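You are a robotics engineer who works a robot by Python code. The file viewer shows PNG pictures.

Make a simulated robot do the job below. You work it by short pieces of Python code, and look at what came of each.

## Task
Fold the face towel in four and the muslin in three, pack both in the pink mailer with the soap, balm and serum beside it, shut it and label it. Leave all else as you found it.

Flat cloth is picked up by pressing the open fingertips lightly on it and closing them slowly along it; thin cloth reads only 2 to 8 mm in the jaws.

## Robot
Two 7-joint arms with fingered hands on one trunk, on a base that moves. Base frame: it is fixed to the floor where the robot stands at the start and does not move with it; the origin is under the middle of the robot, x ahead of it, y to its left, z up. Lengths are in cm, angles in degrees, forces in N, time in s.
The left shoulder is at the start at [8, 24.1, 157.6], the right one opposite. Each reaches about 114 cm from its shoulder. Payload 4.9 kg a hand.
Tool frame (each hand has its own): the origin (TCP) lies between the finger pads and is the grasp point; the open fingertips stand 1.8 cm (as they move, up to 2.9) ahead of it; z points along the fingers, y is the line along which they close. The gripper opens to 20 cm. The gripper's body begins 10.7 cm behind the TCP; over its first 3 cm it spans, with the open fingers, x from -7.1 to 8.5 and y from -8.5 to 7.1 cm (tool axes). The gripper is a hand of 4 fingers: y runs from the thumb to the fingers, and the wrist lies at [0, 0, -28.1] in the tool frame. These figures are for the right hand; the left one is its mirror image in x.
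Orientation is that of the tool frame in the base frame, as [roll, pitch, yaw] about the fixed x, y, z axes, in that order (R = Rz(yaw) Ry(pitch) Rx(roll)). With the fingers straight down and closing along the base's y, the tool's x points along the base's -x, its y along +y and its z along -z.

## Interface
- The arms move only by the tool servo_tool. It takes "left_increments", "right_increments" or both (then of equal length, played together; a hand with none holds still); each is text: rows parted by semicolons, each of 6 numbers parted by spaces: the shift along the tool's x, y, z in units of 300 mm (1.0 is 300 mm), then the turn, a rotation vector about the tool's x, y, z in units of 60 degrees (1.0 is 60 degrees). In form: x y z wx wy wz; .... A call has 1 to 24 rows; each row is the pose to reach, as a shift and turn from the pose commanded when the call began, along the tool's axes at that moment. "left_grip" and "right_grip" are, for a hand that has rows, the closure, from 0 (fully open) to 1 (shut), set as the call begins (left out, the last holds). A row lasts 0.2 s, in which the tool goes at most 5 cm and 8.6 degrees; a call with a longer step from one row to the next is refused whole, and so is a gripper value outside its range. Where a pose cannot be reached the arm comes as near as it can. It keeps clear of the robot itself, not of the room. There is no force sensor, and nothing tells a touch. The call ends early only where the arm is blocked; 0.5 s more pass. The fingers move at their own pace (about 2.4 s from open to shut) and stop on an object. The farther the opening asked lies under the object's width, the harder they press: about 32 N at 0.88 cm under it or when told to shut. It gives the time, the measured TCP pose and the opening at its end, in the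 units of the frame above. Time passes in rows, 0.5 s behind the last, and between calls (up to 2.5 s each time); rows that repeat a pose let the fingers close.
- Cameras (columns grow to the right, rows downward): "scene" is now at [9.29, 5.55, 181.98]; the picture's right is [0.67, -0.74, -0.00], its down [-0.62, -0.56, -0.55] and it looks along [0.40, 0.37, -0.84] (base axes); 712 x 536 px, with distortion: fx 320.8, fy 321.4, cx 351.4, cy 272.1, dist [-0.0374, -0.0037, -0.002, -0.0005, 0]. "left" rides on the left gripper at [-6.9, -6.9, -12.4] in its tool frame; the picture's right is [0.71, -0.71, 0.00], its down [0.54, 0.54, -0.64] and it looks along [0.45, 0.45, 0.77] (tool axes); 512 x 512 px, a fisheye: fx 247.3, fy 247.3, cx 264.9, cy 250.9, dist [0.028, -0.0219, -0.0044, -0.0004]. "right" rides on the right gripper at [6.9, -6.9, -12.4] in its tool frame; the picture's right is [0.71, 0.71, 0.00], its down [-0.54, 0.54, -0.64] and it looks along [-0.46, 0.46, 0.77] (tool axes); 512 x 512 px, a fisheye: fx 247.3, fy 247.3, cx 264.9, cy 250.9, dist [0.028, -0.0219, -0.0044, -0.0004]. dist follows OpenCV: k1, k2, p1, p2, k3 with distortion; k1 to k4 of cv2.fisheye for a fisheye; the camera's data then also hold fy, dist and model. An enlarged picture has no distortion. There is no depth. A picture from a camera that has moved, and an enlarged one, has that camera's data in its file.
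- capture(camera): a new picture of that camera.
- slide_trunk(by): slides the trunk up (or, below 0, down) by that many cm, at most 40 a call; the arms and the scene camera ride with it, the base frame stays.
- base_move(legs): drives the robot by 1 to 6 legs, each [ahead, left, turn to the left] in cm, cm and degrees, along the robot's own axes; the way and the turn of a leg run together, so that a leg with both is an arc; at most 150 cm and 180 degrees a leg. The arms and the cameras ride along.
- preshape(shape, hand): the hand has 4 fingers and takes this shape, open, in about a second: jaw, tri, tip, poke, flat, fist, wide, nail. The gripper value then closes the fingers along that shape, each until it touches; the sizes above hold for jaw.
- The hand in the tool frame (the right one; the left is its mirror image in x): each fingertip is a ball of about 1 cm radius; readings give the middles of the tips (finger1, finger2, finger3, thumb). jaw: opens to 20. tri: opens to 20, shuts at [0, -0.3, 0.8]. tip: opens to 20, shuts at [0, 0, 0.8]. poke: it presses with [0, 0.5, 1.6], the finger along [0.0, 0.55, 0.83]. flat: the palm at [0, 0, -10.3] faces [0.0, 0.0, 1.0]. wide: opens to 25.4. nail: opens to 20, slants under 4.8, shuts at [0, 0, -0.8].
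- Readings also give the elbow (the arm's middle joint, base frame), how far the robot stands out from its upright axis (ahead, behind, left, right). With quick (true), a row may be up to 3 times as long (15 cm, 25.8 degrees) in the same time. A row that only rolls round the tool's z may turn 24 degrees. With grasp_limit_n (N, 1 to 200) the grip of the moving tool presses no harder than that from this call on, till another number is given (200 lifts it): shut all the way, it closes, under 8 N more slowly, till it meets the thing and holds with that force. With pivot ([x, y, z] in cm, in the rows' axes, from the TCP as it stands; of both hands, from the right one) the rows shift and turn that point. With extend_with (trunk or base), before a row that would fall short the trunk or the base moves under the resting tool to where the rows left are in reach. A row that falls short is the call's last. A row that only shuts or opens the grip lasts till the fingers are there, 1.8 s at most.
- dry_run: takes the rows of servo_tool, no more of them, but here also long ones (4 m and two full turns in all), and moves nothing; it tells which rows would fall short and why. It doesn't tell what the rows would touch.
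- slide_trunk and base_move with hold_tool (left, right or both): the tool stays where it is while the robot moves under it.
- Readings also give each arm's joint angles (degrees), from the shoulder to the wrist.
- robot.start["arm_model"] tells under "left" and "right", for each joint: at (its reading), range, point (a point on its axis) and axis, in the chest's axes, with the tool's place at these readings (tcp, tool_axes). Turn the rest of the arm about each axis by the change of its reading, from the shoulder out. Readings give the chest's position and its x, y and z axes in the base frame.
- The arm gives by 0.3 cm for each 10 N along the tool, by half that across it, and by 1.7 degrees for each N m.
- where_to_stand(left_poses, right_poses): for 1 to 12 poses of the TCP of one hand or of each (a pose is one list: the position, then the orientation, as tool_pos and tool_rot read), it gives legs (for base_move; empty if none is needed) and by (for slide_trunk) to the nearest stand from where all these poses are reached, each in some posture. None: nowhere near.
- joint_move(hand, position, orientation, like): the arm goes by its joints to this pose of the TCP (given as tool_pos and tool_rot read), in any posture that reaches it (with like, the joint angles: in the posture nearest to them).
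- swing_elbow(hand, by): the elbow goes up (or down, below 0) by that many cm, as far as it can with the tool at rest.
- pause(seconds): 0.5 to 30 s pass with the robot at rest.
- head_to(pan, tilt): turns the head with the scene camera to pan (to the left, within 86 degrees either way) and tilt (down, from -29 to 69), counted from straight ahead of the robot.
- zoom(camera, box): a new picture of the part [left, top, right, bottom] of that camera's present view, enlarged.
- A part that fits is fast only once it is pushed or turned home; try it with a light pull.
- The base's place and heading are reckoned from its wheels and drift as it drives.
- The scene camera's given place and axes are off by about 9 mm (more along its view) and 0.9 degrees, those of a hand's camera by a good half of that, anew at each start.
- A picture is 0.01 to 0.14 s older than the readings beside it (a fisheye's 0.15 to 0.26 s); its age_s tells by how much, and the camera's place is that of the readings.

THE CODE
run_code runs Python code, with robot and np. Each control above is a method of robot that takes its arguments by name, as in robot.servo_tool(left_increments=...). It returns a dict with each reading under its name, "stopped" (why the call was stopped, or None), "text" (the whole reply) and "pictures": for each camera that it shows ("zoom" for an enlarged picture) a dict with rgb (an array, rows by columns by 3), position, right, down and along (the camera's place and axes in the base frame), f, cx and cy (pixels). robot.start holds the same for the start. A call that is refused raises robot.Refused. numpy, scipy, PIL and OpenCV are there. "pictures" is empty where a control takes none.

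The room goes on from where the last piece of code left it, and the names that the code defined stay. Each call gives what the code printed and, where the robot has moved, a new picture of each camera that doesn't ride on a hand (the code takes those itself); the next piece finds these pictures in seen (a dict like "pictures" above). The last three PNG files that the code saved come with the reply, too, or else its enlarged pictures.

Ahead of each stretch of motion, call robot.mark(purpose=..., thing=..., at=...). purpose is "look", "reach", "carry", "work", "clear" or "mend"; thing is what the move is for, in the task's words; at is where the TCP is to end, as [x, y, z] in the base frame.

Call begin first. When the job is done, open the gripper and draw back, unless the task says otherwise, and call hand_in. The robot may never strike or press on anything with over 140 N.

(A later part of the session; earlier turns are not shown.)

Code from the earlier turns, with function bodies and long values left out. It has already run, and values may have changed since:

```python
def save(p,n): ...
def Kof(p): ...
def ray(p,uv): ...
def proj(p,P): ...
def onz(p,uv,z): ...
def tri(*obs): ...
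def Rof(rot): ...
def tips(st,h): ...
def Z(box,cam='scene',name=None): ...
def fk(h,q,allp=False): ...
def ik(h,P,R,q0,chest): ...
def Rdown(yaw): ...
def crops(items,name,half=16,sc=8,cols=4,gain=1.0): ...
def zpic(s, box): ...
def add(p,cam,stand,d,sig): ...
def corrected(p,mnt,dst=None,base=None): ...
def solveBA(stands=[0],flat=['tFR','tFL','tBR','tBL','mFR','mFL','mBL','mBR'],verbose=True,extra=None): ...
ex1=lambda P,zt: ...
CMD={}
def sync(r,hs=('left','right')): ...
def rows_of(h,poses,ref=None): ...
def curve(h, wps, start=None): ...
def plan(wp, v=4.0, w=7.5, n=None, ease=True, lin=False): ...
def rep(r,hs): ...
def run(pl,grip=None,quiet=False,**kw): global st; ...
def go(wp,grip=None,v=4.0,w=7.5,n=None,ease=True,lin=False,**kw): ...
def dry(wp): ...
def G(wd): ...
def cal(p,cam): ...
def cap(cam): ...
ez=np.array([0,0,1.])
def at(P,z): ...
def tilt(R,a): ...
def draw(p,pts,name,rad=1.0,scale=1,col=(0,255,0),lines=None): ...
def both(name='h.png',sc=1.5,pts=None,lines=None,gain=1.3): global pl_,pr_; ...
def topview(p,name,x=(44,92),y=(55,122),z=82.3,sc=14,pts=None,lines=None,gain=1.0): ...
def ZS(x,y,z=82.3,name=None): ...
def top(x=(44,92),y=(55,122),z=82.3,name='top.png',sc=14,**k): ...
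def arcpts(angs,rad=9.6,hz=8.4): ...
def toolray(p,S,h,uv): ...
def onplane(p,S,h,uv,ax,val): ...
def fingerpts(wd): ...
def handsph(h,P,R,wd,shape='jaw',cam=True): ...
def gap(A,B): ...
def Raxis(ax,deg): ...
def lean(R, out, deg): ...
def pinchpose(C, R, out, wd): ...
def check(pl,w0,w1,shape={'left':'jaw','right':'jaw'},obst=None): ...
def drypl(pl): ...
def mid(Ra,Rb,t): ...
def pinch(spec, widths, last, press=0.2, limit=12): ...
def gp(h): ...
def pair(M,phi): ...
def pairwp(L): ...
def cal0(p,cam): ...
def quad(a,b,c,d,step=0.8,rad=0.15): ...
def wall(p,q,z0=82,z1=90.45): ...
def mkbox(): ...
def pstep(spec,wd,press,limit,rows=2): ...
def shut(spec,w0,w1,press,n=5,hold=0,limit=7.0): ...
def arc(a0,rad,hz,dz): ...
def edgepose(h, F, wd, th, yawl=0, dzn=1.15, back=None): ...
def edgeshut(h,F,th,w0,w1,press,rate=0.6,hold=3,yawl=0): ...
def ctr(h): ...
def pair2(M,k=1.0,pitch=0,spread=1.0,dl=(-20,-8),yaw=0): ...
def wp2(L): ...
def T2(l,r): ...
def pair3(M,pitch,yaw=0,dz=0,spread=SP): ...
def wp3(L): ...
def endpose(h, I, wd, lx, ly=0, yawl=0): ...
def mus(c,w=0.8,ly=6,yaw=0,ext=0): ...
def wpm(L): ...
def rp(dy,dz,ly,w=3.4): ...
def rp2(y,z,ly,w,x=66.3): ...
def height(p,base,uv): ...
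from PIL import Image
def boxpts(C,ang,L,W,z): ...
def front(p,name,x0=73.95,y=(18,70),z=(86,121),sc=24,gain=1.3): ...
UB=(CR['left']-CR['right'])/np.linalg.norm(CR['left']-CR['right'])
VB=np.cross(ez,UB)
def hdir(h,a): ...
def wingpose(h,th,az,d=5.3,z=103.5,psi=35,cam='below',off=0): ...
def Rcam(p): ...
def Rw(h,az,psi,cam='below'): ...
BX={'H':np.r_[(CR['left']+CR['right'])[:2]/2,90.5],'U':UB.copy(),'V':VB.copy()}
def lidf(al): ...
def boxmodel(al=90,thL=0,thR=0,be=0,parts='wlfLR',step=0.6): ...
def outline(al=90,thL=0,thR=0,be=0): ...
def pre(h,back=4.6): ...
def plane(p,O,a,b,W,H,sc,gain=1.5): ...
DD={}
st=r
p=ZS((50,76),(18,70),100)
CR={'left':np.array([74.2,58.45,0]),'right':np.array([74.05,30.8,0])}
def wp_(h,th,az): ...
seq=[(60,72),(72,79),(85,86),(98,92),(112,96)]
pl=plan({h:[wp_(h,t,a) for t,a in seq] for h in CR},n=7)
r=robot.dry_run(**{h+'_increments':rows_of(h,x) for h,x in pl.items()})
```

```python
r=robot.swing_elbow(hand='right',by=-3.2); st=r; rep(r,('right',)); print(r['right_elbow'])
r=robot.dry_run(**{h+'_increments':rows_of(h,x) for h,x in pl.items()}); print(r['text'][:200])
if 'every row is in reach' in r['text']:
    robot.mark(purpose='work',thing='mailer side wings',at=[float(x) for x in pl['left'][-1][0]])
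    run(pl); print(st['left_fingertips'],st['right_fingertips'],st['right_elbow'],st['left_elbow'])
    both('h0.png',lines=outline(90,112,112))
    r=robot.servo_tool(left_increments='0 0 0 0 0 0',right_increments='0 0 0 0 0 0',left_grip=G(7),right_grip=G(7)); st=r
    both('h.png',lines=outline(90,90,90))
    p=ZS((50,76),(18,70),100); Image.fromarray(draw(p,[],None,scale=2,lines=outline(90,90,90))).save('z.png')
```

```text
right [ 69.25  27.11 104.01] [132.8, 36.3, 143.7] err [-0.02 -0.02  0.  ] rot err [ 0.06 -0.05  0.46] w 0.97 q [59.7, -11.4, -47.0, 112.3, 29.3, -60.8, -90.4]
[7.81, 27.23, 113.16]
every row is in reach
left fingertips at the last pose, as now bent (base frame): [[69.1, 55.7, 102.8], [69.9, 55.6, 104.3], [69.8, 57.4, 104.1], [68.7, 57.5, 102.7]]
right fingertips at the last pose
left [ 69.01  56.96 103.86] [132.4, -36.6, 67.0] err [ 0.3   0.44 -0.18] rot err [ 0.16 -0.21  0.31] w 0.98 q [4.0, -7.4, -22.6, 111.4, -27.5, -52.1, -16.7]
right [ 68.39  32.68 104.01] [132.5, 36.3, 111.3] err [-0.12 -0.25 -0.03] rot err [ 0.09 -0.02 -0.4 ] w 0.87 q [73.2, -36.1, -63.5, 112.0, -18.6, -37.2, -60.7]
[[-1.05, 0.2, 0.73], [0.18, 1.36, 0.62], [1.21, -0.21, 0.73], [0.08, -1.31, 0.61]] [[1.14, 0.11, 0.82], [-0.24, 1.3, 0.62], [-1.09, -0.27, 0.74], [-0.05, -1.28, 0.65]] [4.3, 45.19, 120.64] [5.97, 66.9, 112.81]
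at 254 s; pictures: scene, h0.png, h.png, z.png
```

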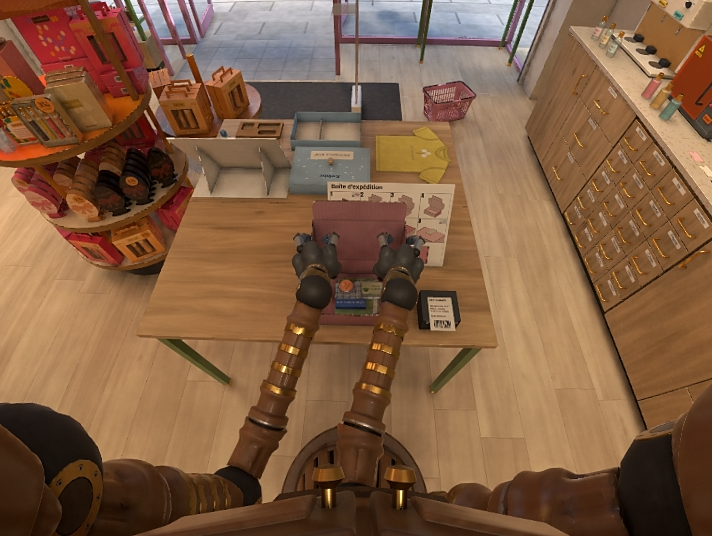

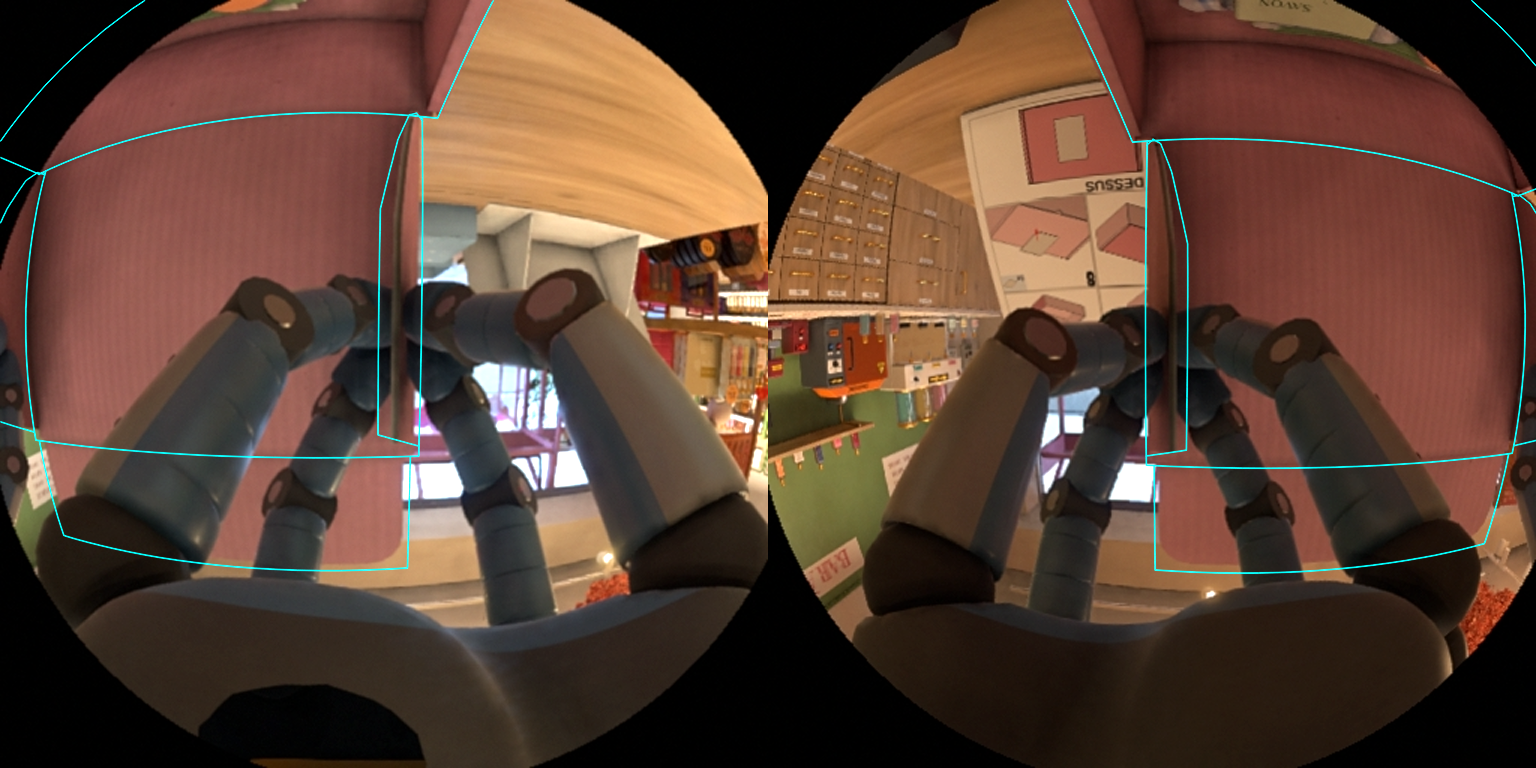

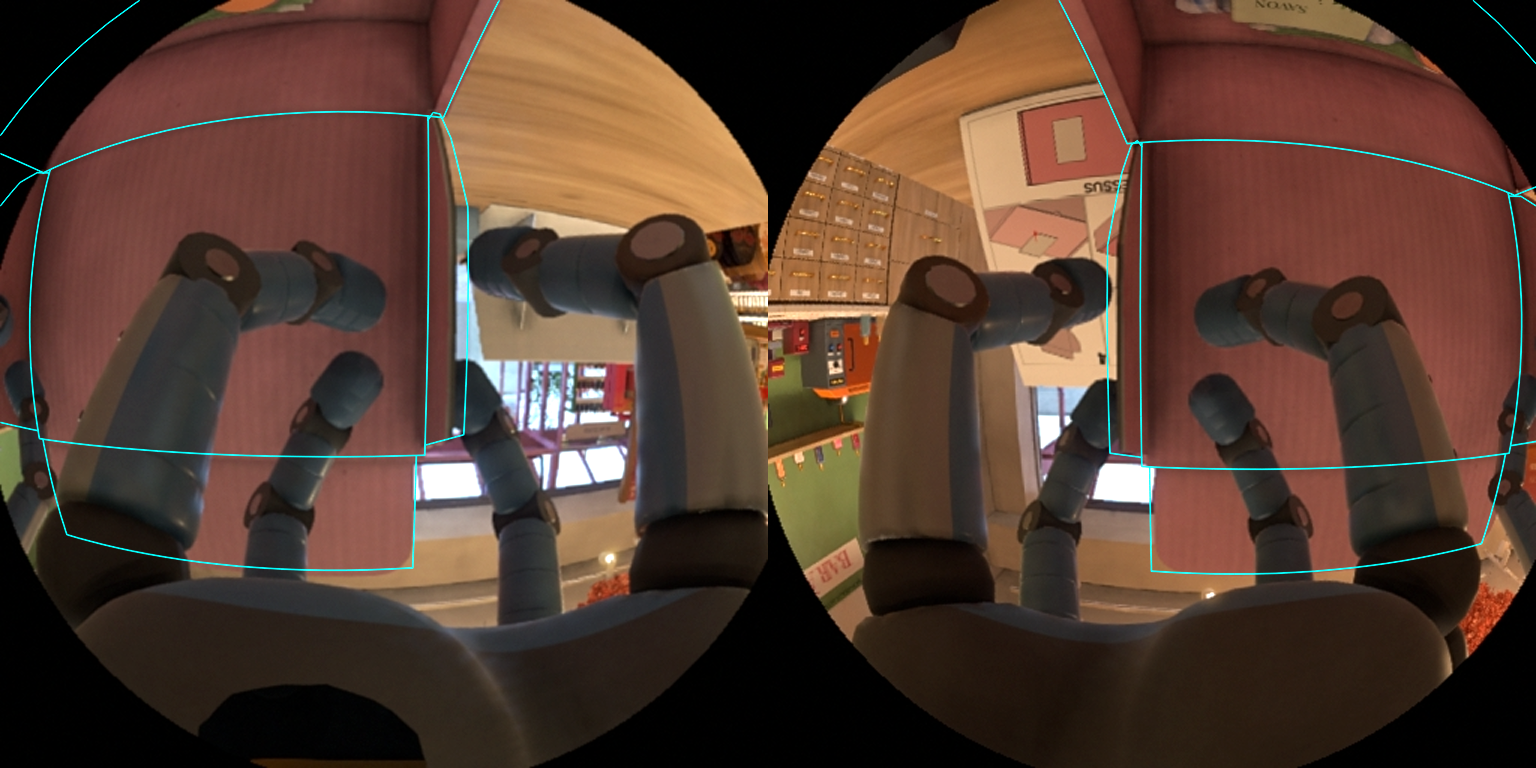

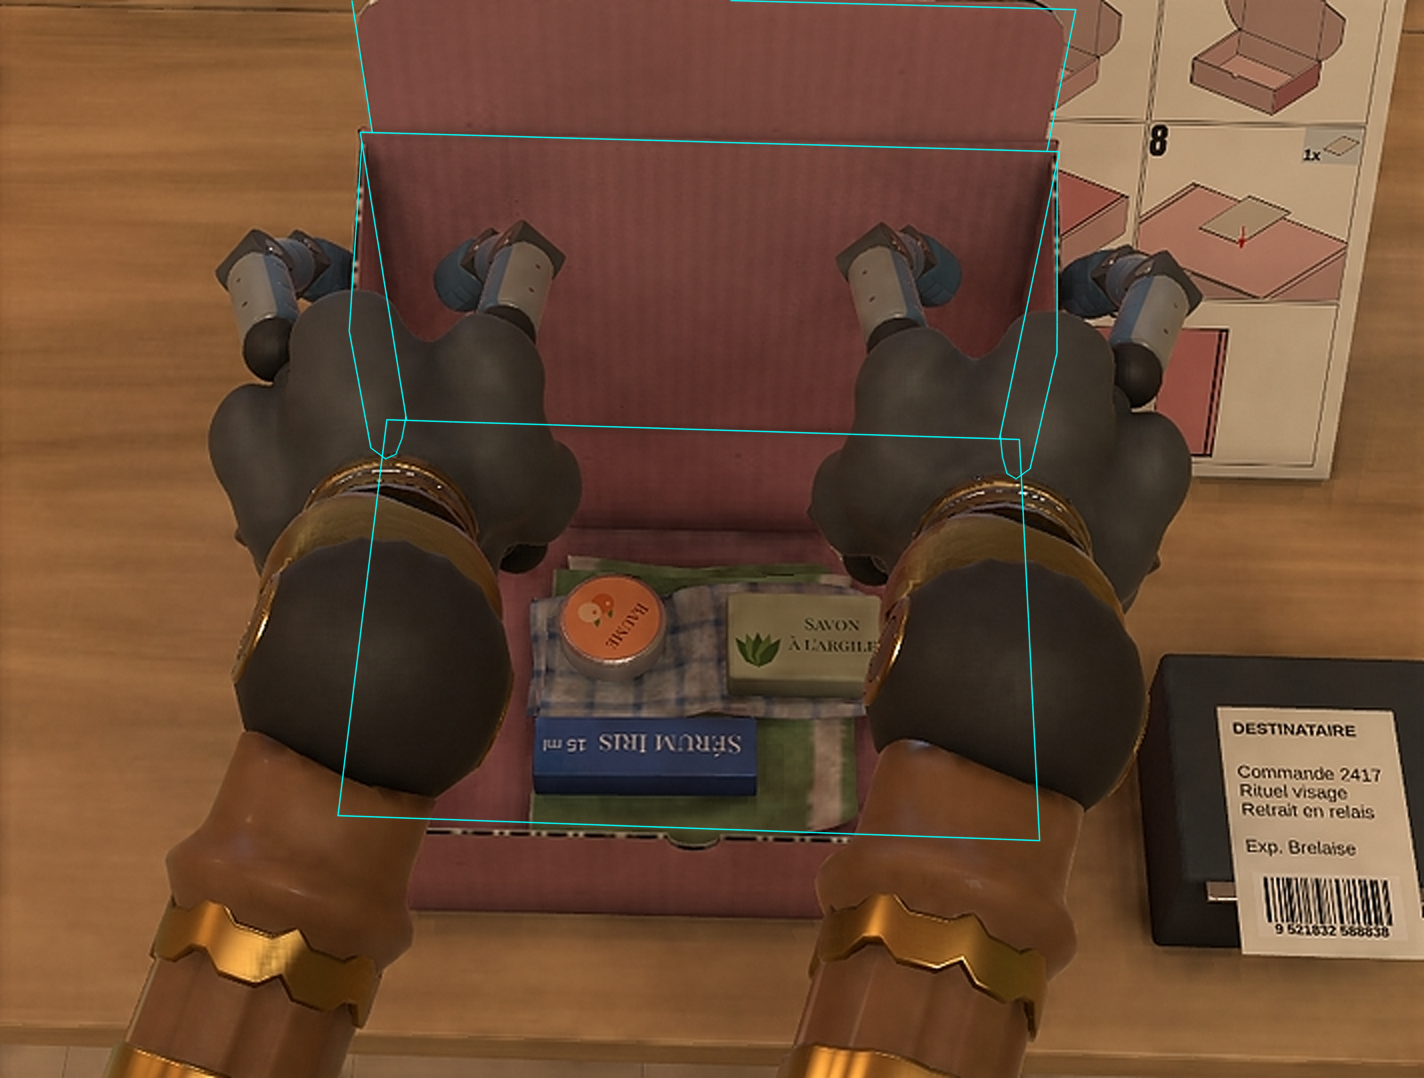

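```python
rep(st,('left','right'))
for h in CR:
    T=tips(st,h); print(h,st[h+'_fingertips']); print(np.round([[(t-CR[h])@hdir(h,0),(t-CR[h])@VB,t[2]] for t in T],2))
zl=cal(Z([250,130,360,310],'left'),'left'); zr=cal(Z([180,140,290,320],'right'),'right')
a=draw(zl,[],None,lines=outline(90,95,95)[3:4]); b=draw(zr,[],None,lines=outline(90,95,95)[4:5])
Image.fromarray(np.clip(np.hstack([a,b])*2.0,0,255).astype(np.uint8)).resize((a.shape[1]*3,int(a.shape[0]*1.5))).save('h.png')
z1=ZS((68,72),(55,63),105); z2=ZS((68,72),(26,34),105)
Image.fromarray(np.clip(z1['rgb']*1.6,0,255).astype(np.uint8)).save('z1.png'); Image.fromarray(np.clip(z2['rgb']*1.6,0,255).astype(np.uint8)).save('z2.png')
```

```text
left [ 68.83  56.73 103.86] [132.6, -36.5, 66.6] err [ 0.12  0.21 -0.18] rot err [ 0.13 -0.02  0.03] w 7.08 q [3.9, -7.4, -22.6, 111.5, -27.1, -52.2, -17.1]
right [ 68.34  32.92 103.98] [132.4, 36.4, 111.7] err [-0.17 -0.01 -0.06] rot err [ 0.02 -0.13  0.05] w 6.99 q [73.1, -36.0, -63.5, 112.0, -18.4, -37.3, -60.9]
left [[-2.35, -0.01, 0.26], [0.01, 2.62, 0.32], [3.42, -0.16, 0.56], [0.02, -4.65, 0.48]]
[[ -3.51   5.86 102.31]
 [ -3.5    3.88 105.24]
 [  0.9    3.9  105.49]
 [  1.35   7.06 100.86]]
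right [[2.55, -0.06, 0.19], [0.01, 2.58, 0.29], [-3.26, -0.16, 0.48], [-0.03, -4.42, 0.42]]
[[ -3.88   6.4  102.33]
 [ -3.73   4.33 105.35]
 [  0.53   4.41 105.56]
 [  0.95   7.39 101.14]]
at 254 s; pictures: h.png, z1.png, z2.png
```

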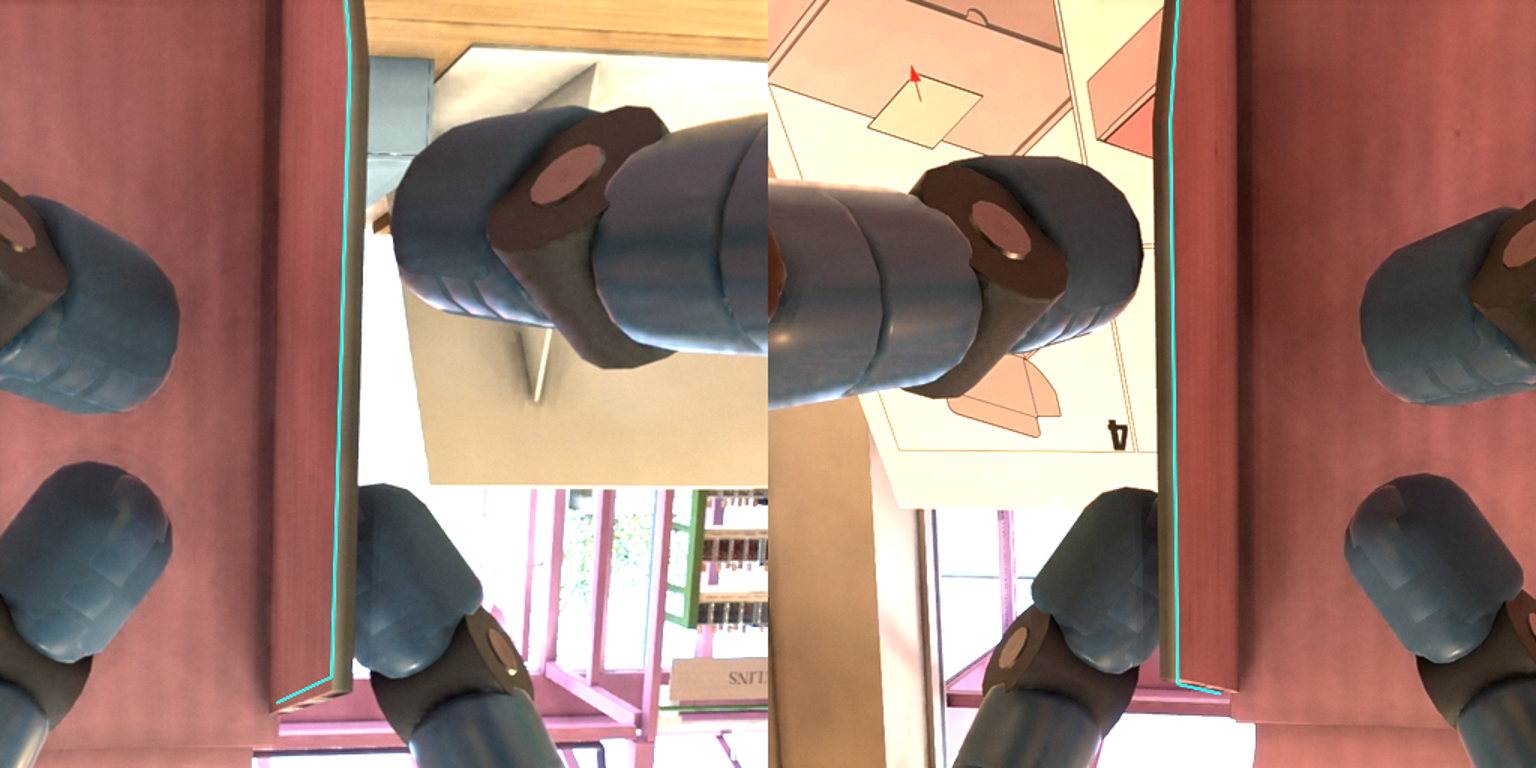

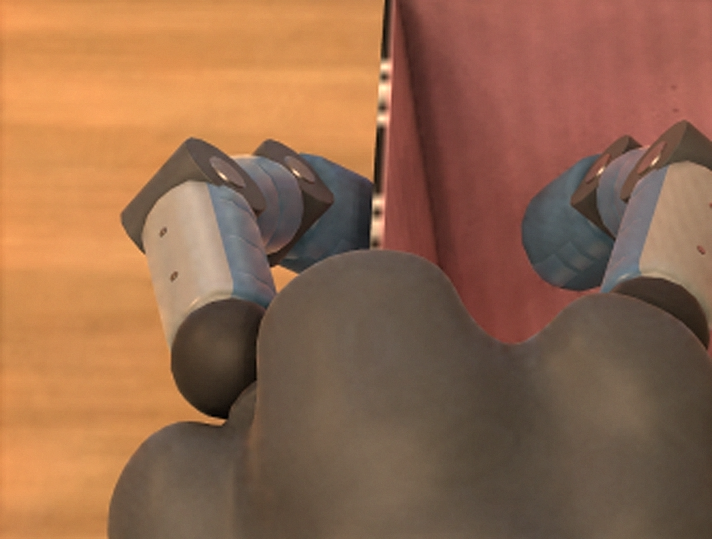

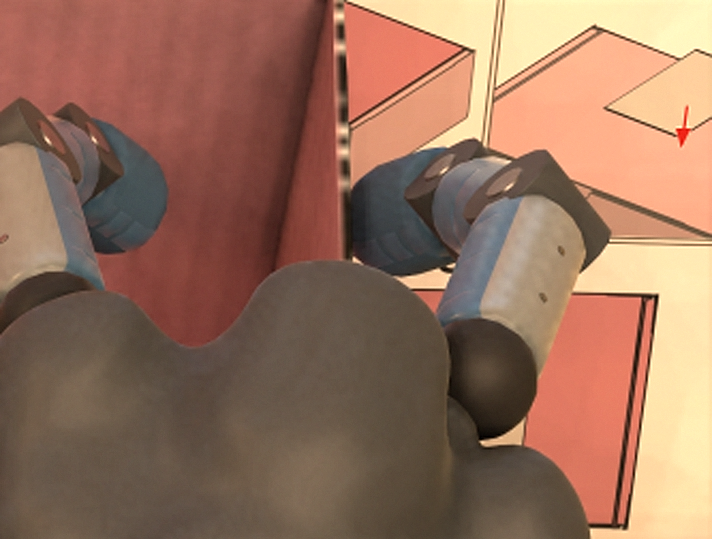

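```python
r=robot.capture(camera='left'); print(r['text'][:900])
both('h.png',lines=outline(90,95,95))
```

```text
taken
at 254 s; pictures: h.png
```

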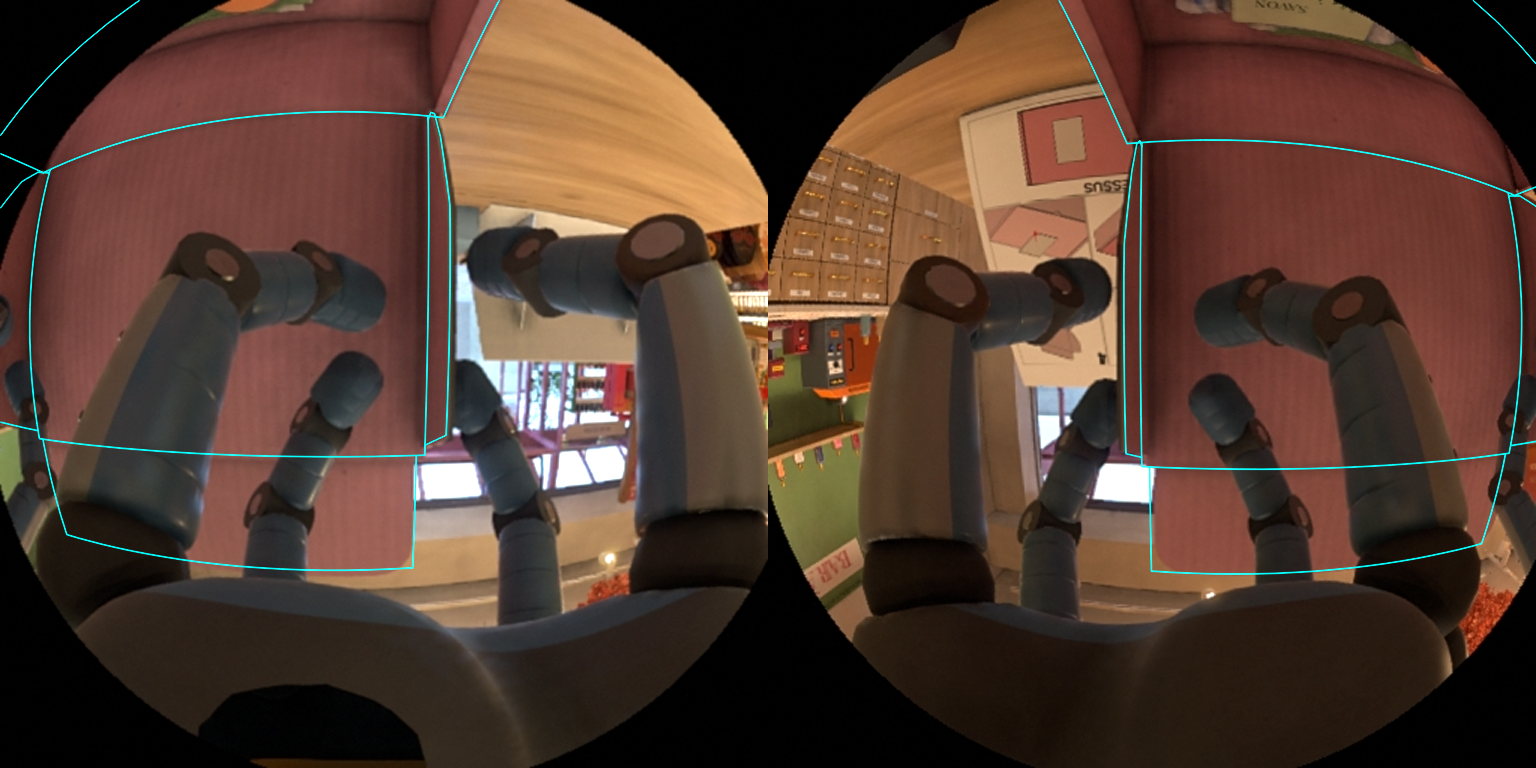

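```python
robot.mark(purpose='clear',thing='mailer side wings',at=[float(x) for x in CMD['left'][0]+1.3*UB])
go({h:[(CMD[h][0]+1.3*hdir(h,0)+0.3*VB,Rw(h,91,33))] for h in CR},grip={'left':G(8.5),'right':G(8.5)},n=3)
for h in CR:
    T=tips(st,h); print(h,st[h+'_fingertips']); print(np.round([[(t-CR[h])@hdir(h,0),(t-CR[h])@VB,t[2]] for t in T],2))
both('h.png',lines=outline(90,90,90)+outline(90,80,80)[3:]+outline(90,70,70)[3:])
```

```text
left [ 68.52  57.79 103.83] [132.3, -36.4, 61.5] err [ 0.09 -0.04 -0.21] rot err [-0.08 -0.2  -0.25] w 8.32 q [4.5, -9.2, -18.7, 113.2, -17.5, -48.8, -28.4]
right [ 68.08  31.57 104.01] [132.7, 36.2, 116.7] err [-0.12 -0.06 -0.03] rot err [ 0.1   0.18 -0.12] w 8.56 q [68.2, -30.1, -60.5, 114.0, -10.2, -42.1, -63.8]
left [[-5.23, -0.03, 0.79], [-0.01, 5.22, 0.97], [5.23, -0.02, 0.8], [-0.09, -5.16, 0.9]]
[[ -4.44   6.97 100.28]
 [ -4.4    2.81 106.41]
 [  3.01   3.05 106.49]
 [  2.82   6.97 100.22]]
right [[5.12, 0.05, 0.81], [0.0, 5.15, 0.82], [-5.27, -0.01, 0.85], [-0.04, -5.17, 0.89]]
[[ -4.37   7.19 100.57]
 [ -4.27   3.23 106.62]
 [  3.11   3.31 106.65]
 [  2.97   7.29 100.48]]
at 255 s; pictures: scene, h.png
```

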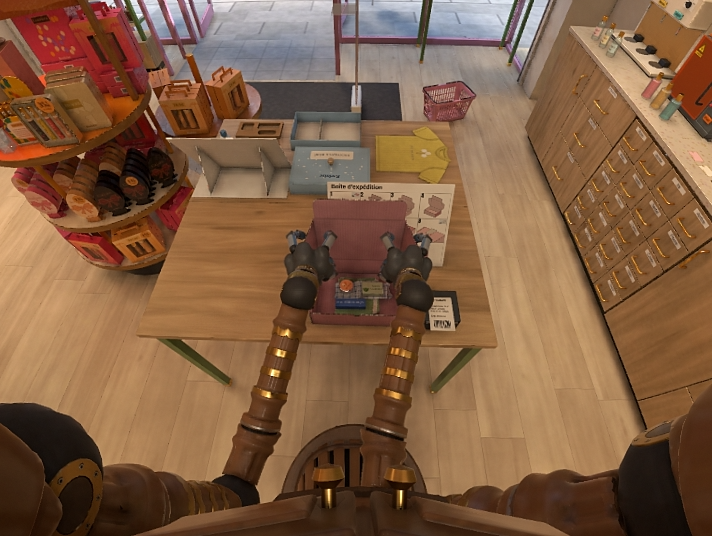

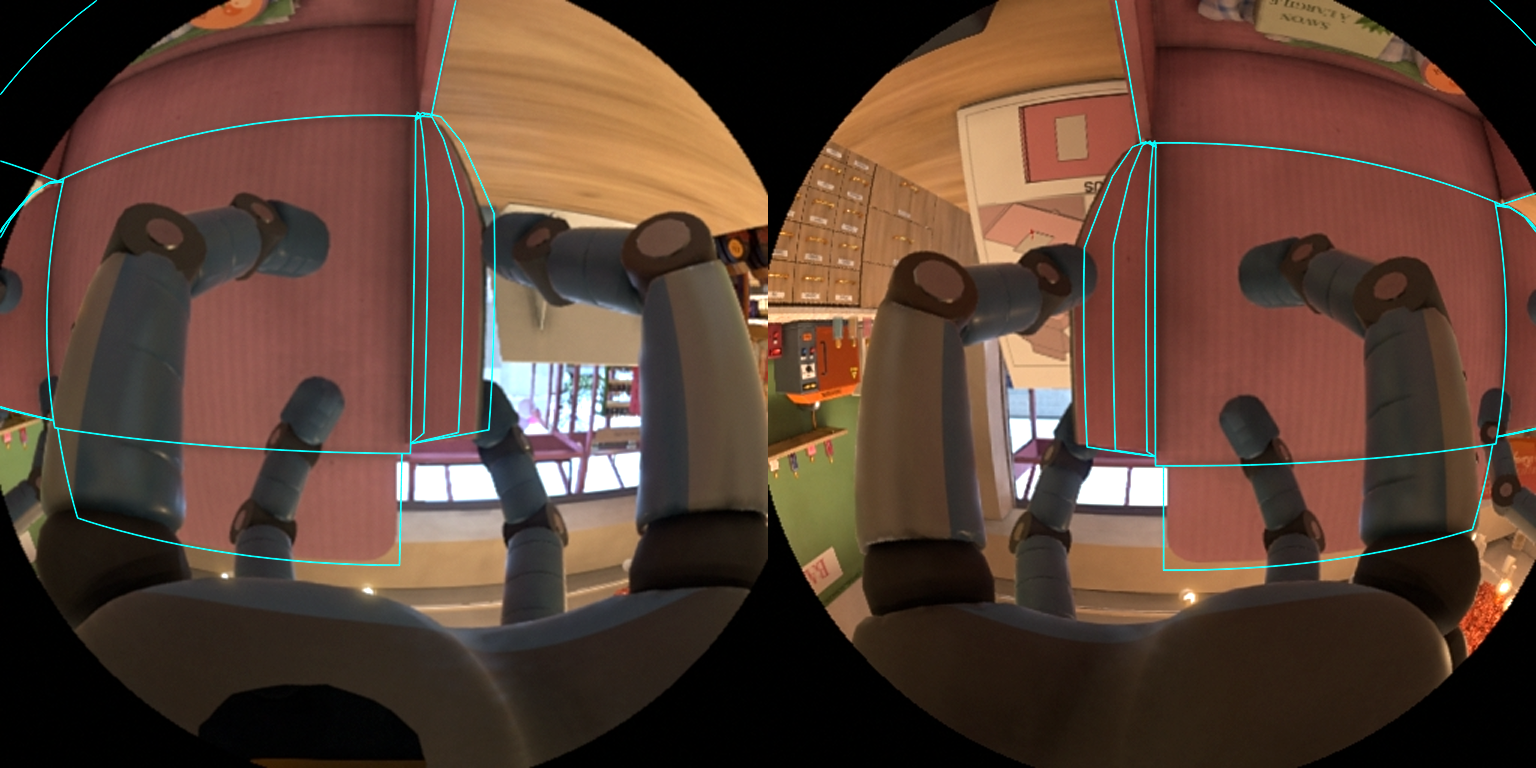

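```python
zr=cal(Z([150,130,280,320],'right'),'right'); zl=cal(Z([270,110,400,300],'left'),'left')
a=draw(zl,[],None,lines=outline(90,73,66)[3:4]); b=draw(zr,[],None,lines=outline(90,73,66)[4:5])
Image.fromarray(np.clip(np.hstack([a,b])*2.0,0,255).astype(np.uint8)).resize((a.shape[1]*3,int(a.shape[0]*1.5))).save('h.png')
p=ZS((56,80),(18,70),106); Image.fromarray(draw(p,[],None,scale=2,lines=outline(90,73,66))).save('z.png')
```

```text
at 255 s; pictures: h.png, z.png
```

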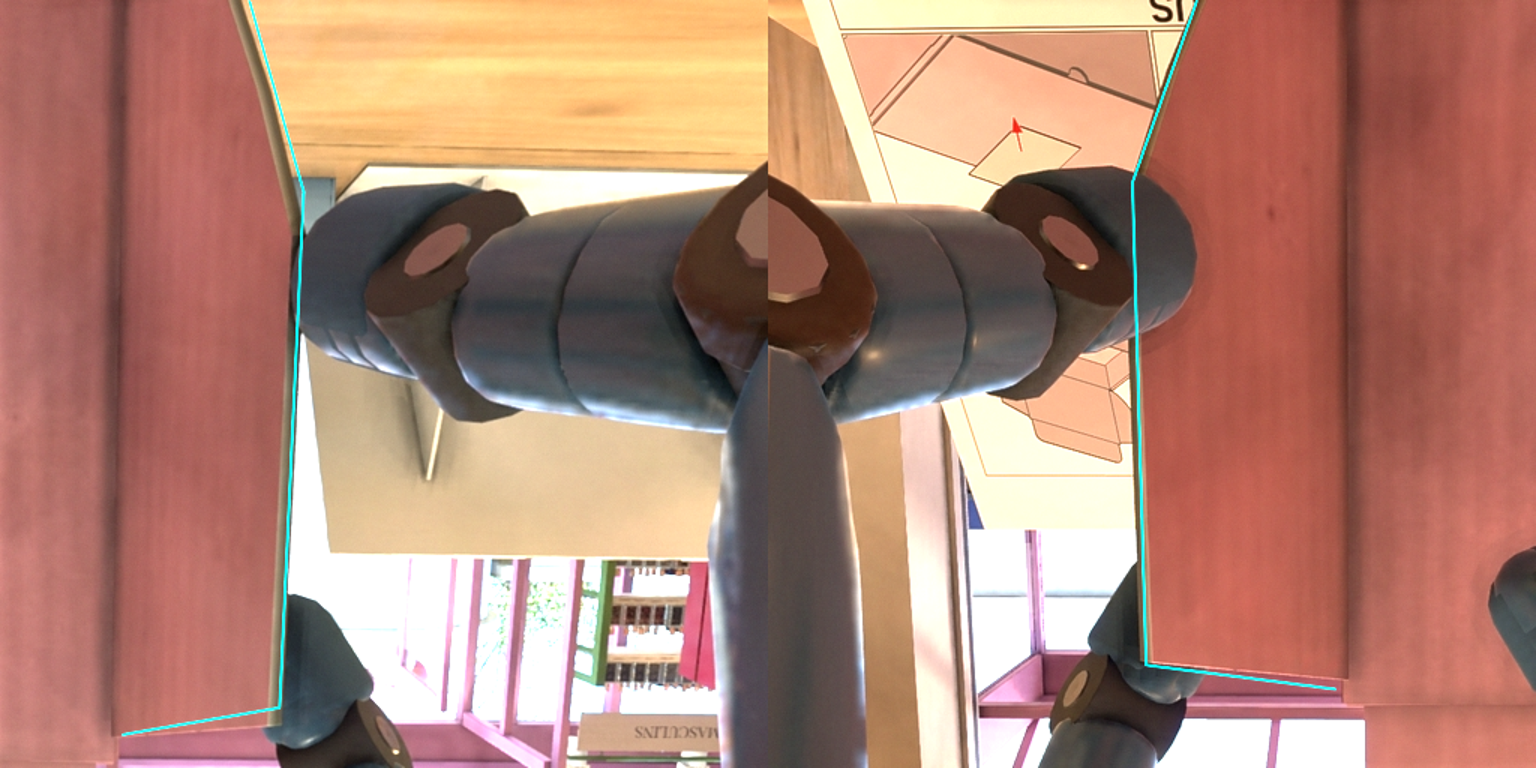

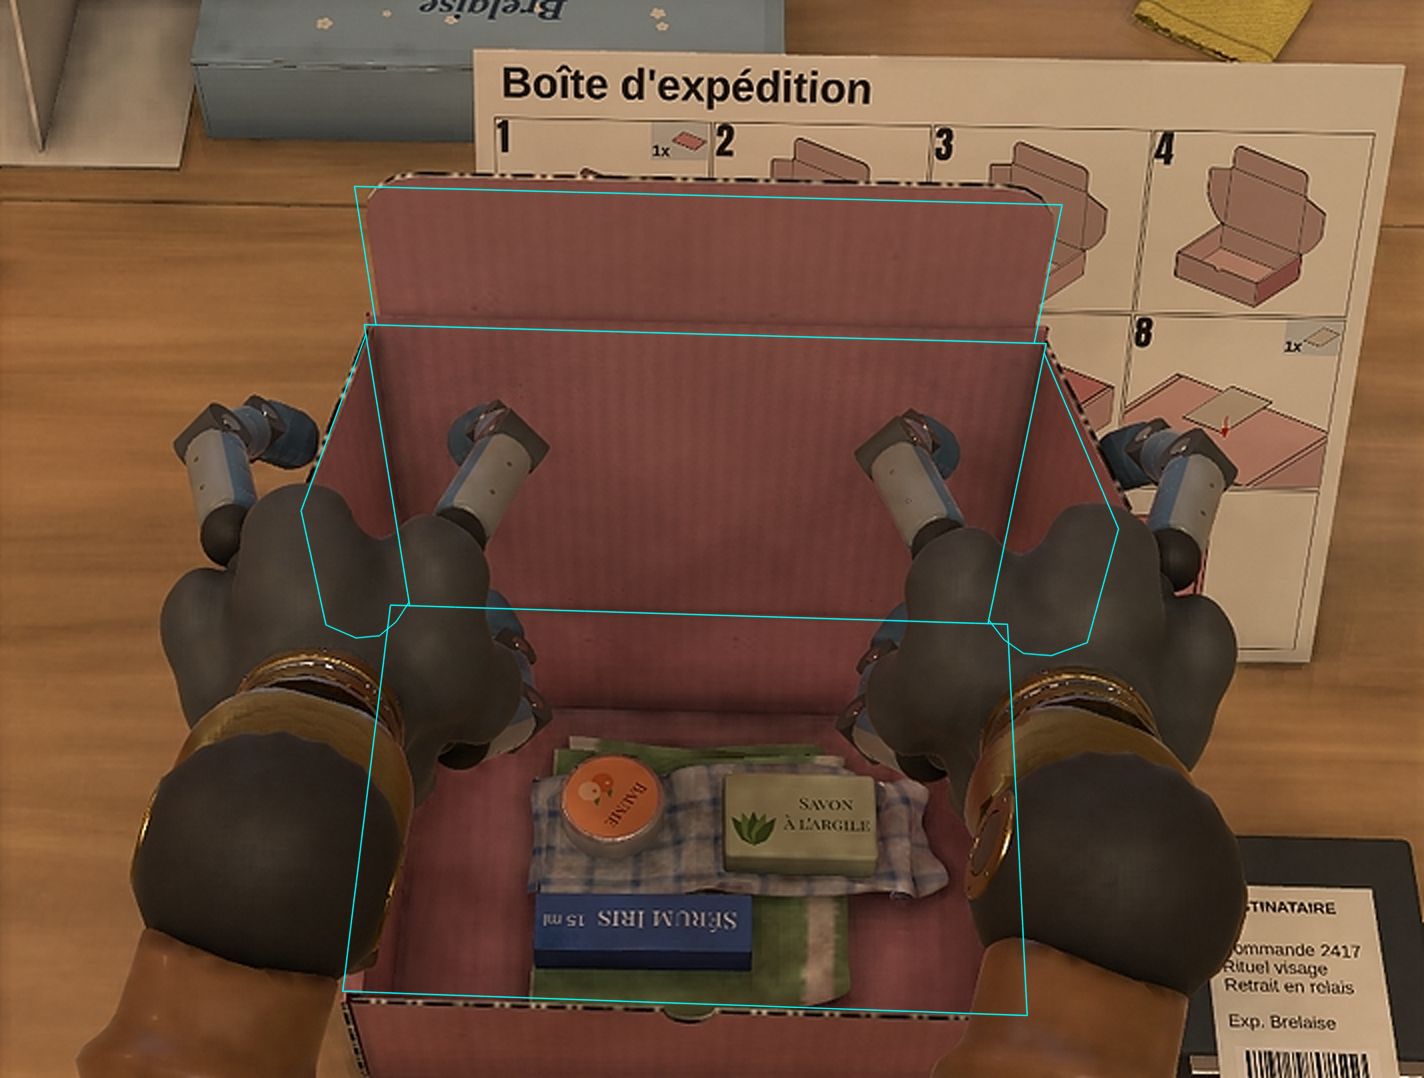

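```python
def tipsof(h,P,R,wd):
    r=wd/2+1; return np.array(P)+np.array([(r,0,.8),(0,r,.8),(-r,0,.8),(0,-r,.8)])@R.T
def rel(h,T,th):
    C=CR[h]-0.35*VB; return np.round([[(t-C)@hdir(h,th),(t-C)@hdir(h,th-90),t[2]] for t in T],1).tolist()
w1={h:wingpose(h,84,66,d=5.9,z=103.6,psi=33) for h in CR}
wa={h:wingpose(h,95,80,d=6.0,z=103.6,psi=33) for h in CR}
pl=plan({h:[wa[h],w1[h]] for h in CR},n=5)
for P,R in pl['right']: print(rel('right',tipsof('right',P,R,8.5),65))
check(pl,{'left':8.5,'right':8.5},{'left':8.5,'right':8.5},obst=boxmodel(91.5,parts='wlf'))
drypl(pl)
```

```text
[[5.5, -7.4, 100.5], [1.8, -5.8, 106.7], [4.6, 1.1, 106.7], [8.3, -0.5, 100.5]]
[[6.4, -7.3, 100.5], [2.5, -6.2, 106.7], [4.6, 1.0, 106.7], [8.5, -0.2, 100.5]]
[[6.9, -7.0, 100.5], [2.9, -6.2, 106.7], [4.3, 1.1, 106.7], [8.3, 0.3, 100.5]]
[[7.5, -6.3, 100.5], [3.5, -6.0, 106.7], [4.1, 1.4, 106.7], [8.1, 1.1, 100.5]]
[[7.9, -5.8, 100.5], [3.8, -5.7, 106.7], [3.9, 1.7, 106.7], [8.0, 1.6, 100.5]]
rows 5 hand gap min 12.5 at 0 lowest 99.3 obst 2.7 at 0
every row is in reach
at 255 s; pictures: scene
```

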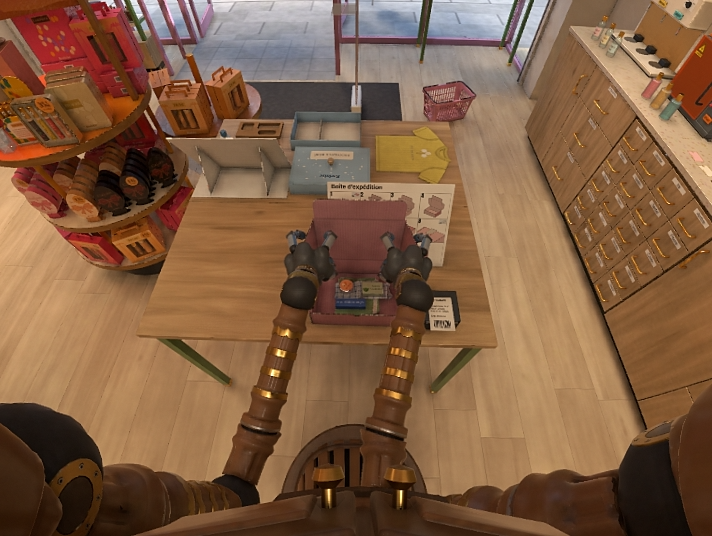

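```python
def forkpose(h,th,az,dM,off,psi=33,z=103.6):
    R=Rw(h,az,psi); M=CR[h]-0.35*VB+dM*hdir(h,th)+off*hdir(h,th+90)+z*ez; return (M-0.8*R[:,2],R)
pl=plan({h:[wa[h],forkpose(h,62,63,6.1,2.5),forkpose(h,62,59,5.0,2.4)] for h in CR},n=6)
for P,R in pl['right']: print(rel('right',tipsof('right',P,R,8.5),62))
check(pl,{'left':8.5,'right':8.5},{'left':8.5,'right':8.5},obst=boxmodel(91.5,parts='wlf'))
robot.mark(purpose='reach',thing='mailer side wings',at=[float(x) for x in pl['left'][-1][0]])
run(pl)
for h in CR: print(rel(h,tips(st,h),62))
both('h.png',lines=outline(91,62,62))
```

```text
[[5.0, -7.6, 100.5], [1.4, -5.8, 106.7], [4.6, 0.8, 106.7], [8.3, -0.9, 100.5]]
[[6.0, -7.6, 100.5], [2.1, -6.3, 106.7], [4.6, 0.7, 106.7], [8.4, -0.6, 100.5]]
[[6.7, -7.3, 100.5], [2.8, -6.3, 106.7], [4.4, 0.9, 106.7], [8.4, -0.0, 100.5]]
[[7.5, -6.6, 100.5], [3.5, -6.1, 106.7], [4.4, 1.2, 106.7], [8.4, 0.8, 100.5]]
[[8.0, -6.2, 100.5], [4.0, -6.2, 106.7], [4.0, 1.2, 106.7], [8.1, 1.2, 100.5]]
[[7.2, -6.0, 100.5], [3.2, -6.2, 106.7], [2.8, 1.2, 106.7], [6.8, 1.4, 100.5]]
rows 6 hand gap min 12.5 at 0 lowest 99.3 obst 1.7 at 5
left [ 68.71  59.07 103.81] [132.7, -36.5, 29.4] err [ 0.27 -0.04 -0.23] rot err [ 0.16 -0.06 -0.11] w 8.32 q [3.2, -6.0, 0.4, 110.8, 35.0, -58.5, -86.7]
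right [ 68.39  30.27 104.02] [132.6, 36.5, 149.0] err [ 0.11 -0.04 -0.02] rot err [-0.09 -0.09  0.24] w 8.54 q [51.2, -10.2, -41.6, 112.2, 32.3, -61.8, -92.1]
[[7.0, -5.9, 100.3], [2.8, -6.1, 106.4], [2.5, 1.3, 106.5], [6.5, 1.4, 100.2]]
[[7.1, -5.8, 100.6], [3.1, -6.1, 106.6], [2.6, 1.3, 106.7], [6.6, 1.5, 100.5]]
at 258 s; pictures: scene, h.png
```

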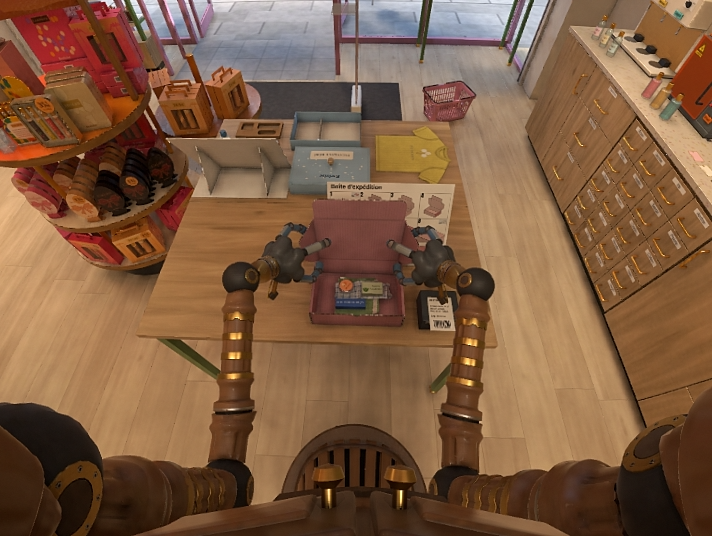

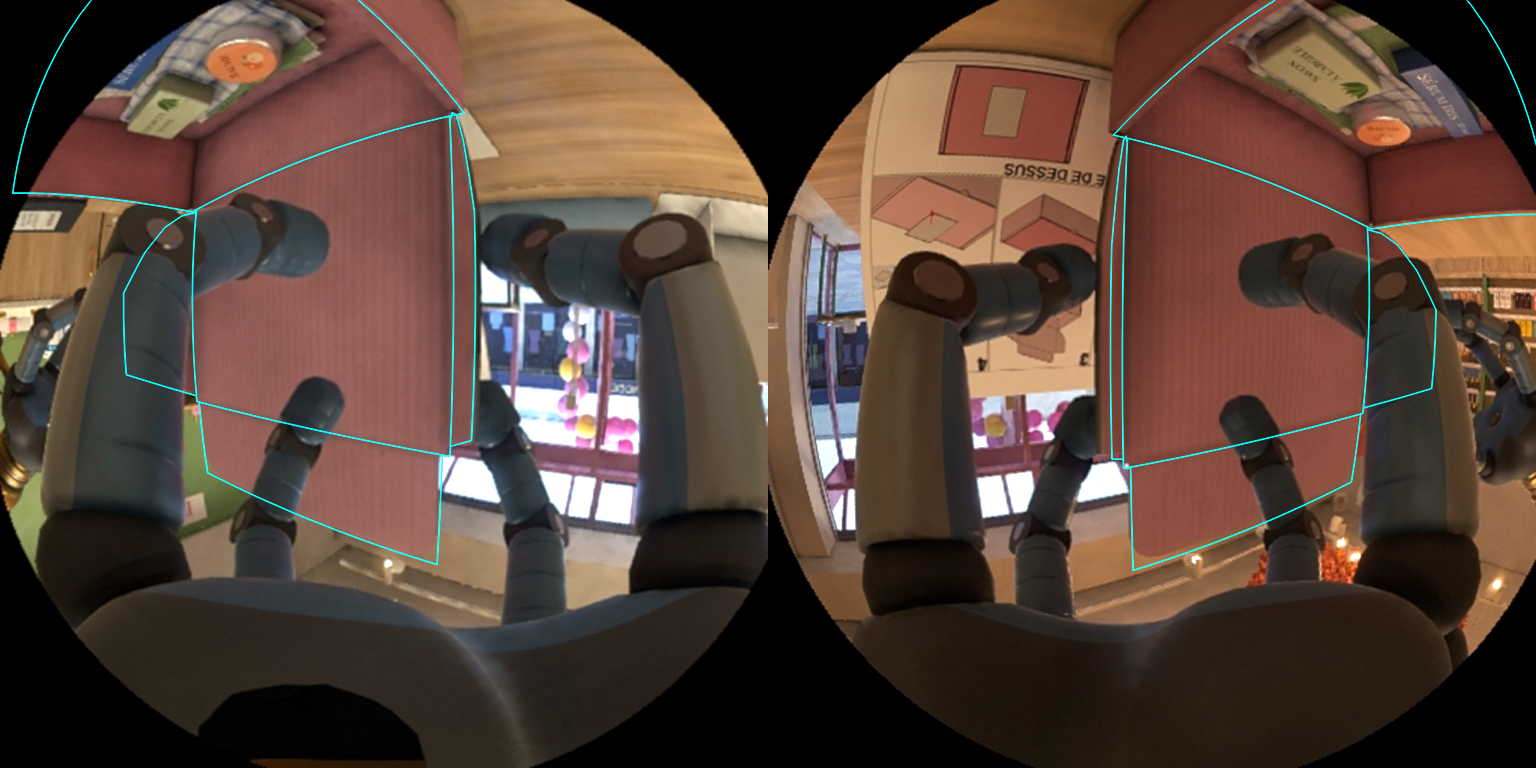

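```python
robot.mark(purpose='work',thing='mailer side wings',at=[float(x) for x in wp_('left',90,80)[0]])
pl=plan({h:[forkpose(h,86,68,5.3,0),forkpose(h,88,78,5.2,0)] for h in CR},n=6)
run(pl,grip={'left':1,'right':1},grasp_limit_n=10)
print(st['left_fingertips'],st['right_fingertips'])
for h in CR: print(rel(h,tips(st,h),90))
both('h.png',lines=outline(91,88,88))
```

```text
left [ 68.76  58.8  103.93] [132.5, -36.4, 48.7] err [ 0.06 -0.05 -0.11] rot err [-0.01 -0.06  0.07] w 6.56 q [2.0, -9.3, -8.1, 113.8, 7.3, -48.0, -54.9]
right [ 68.55  30.59 104.07] [132.3, 36.2, 130.0] err [0.01 0.03 0.03] rot err [ 0.27 -0.05  0.41] w 6.81 q [55.4, -18.0, -50.2, 114.7, 9.2, -49.7, -72.0]
[[-2.67, -0.06, 0.83], [0.0, 2.59, 0.81], [5.23, -0.02, 0.8], [-0.03, -5.0, 0.89]] [[3.12, -0.08, 0.85], [0.0, 2.99, 0.93], [-5.17, 0.03, 0.82], [-0.02, -5.1, 0.72]]
[[6.5, -1.5, 101.9], [4.5, -1.9, 105.0], [2.4, 3.4, 106.6], [6.2, 4.0, 100.5]]
[[6.8, -1.7, 101.7], [4.4, -2.2, 105.3], [2.4, 3.3, 106.7], [6.4, 4.1, 100.6]]
at 261 s; pictures: scene, h.png
```

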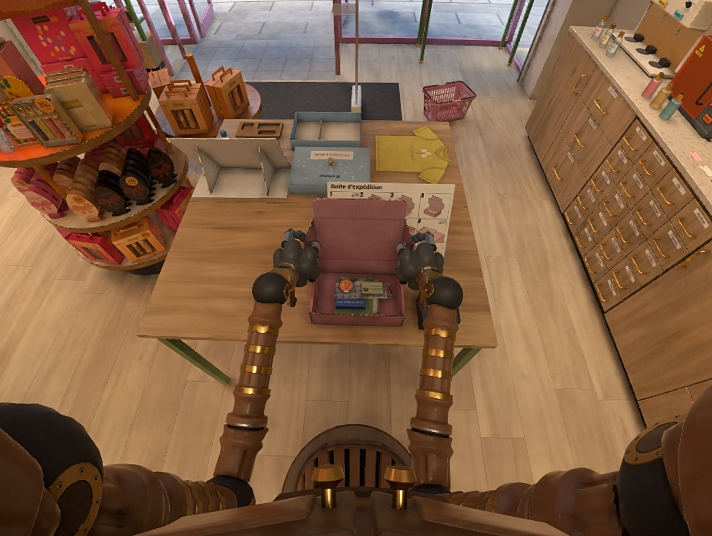

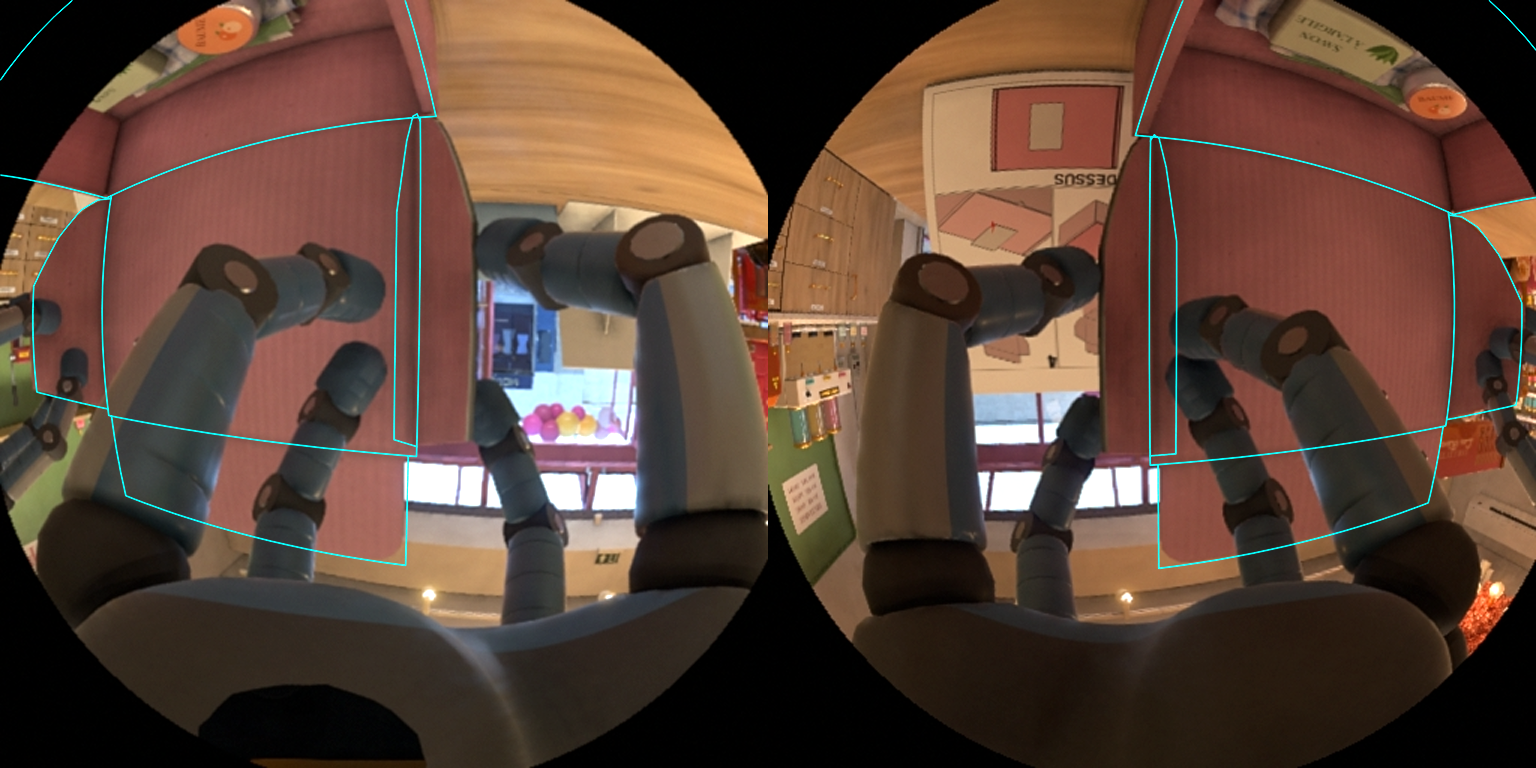

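```python
both('h.png',lines=outline(91,88,88))
r=robot.dry_run(left_increments='0 0 0 0 0 0',right_increments='0 0 0 0 0 0'); print(r['text'])
```

```text
every row is in reach
left fingertips at the last pose, as now bent (base frame): [[69.0, 59.1, 102.8], [69.8, 59.0, 104.0], [70.8, 60.8, 105.6], [68.4, 61.6, 101.5]]
right fingertips at the last pose, as now bent (base frame): [[68.5, 30.4, 102.9], [69.4, 30.3, 104.1], [70.5, 28.5, 105.8], [67.9, 27.7, 101.4]]
at 261 s; pictures: scene, h.png
```

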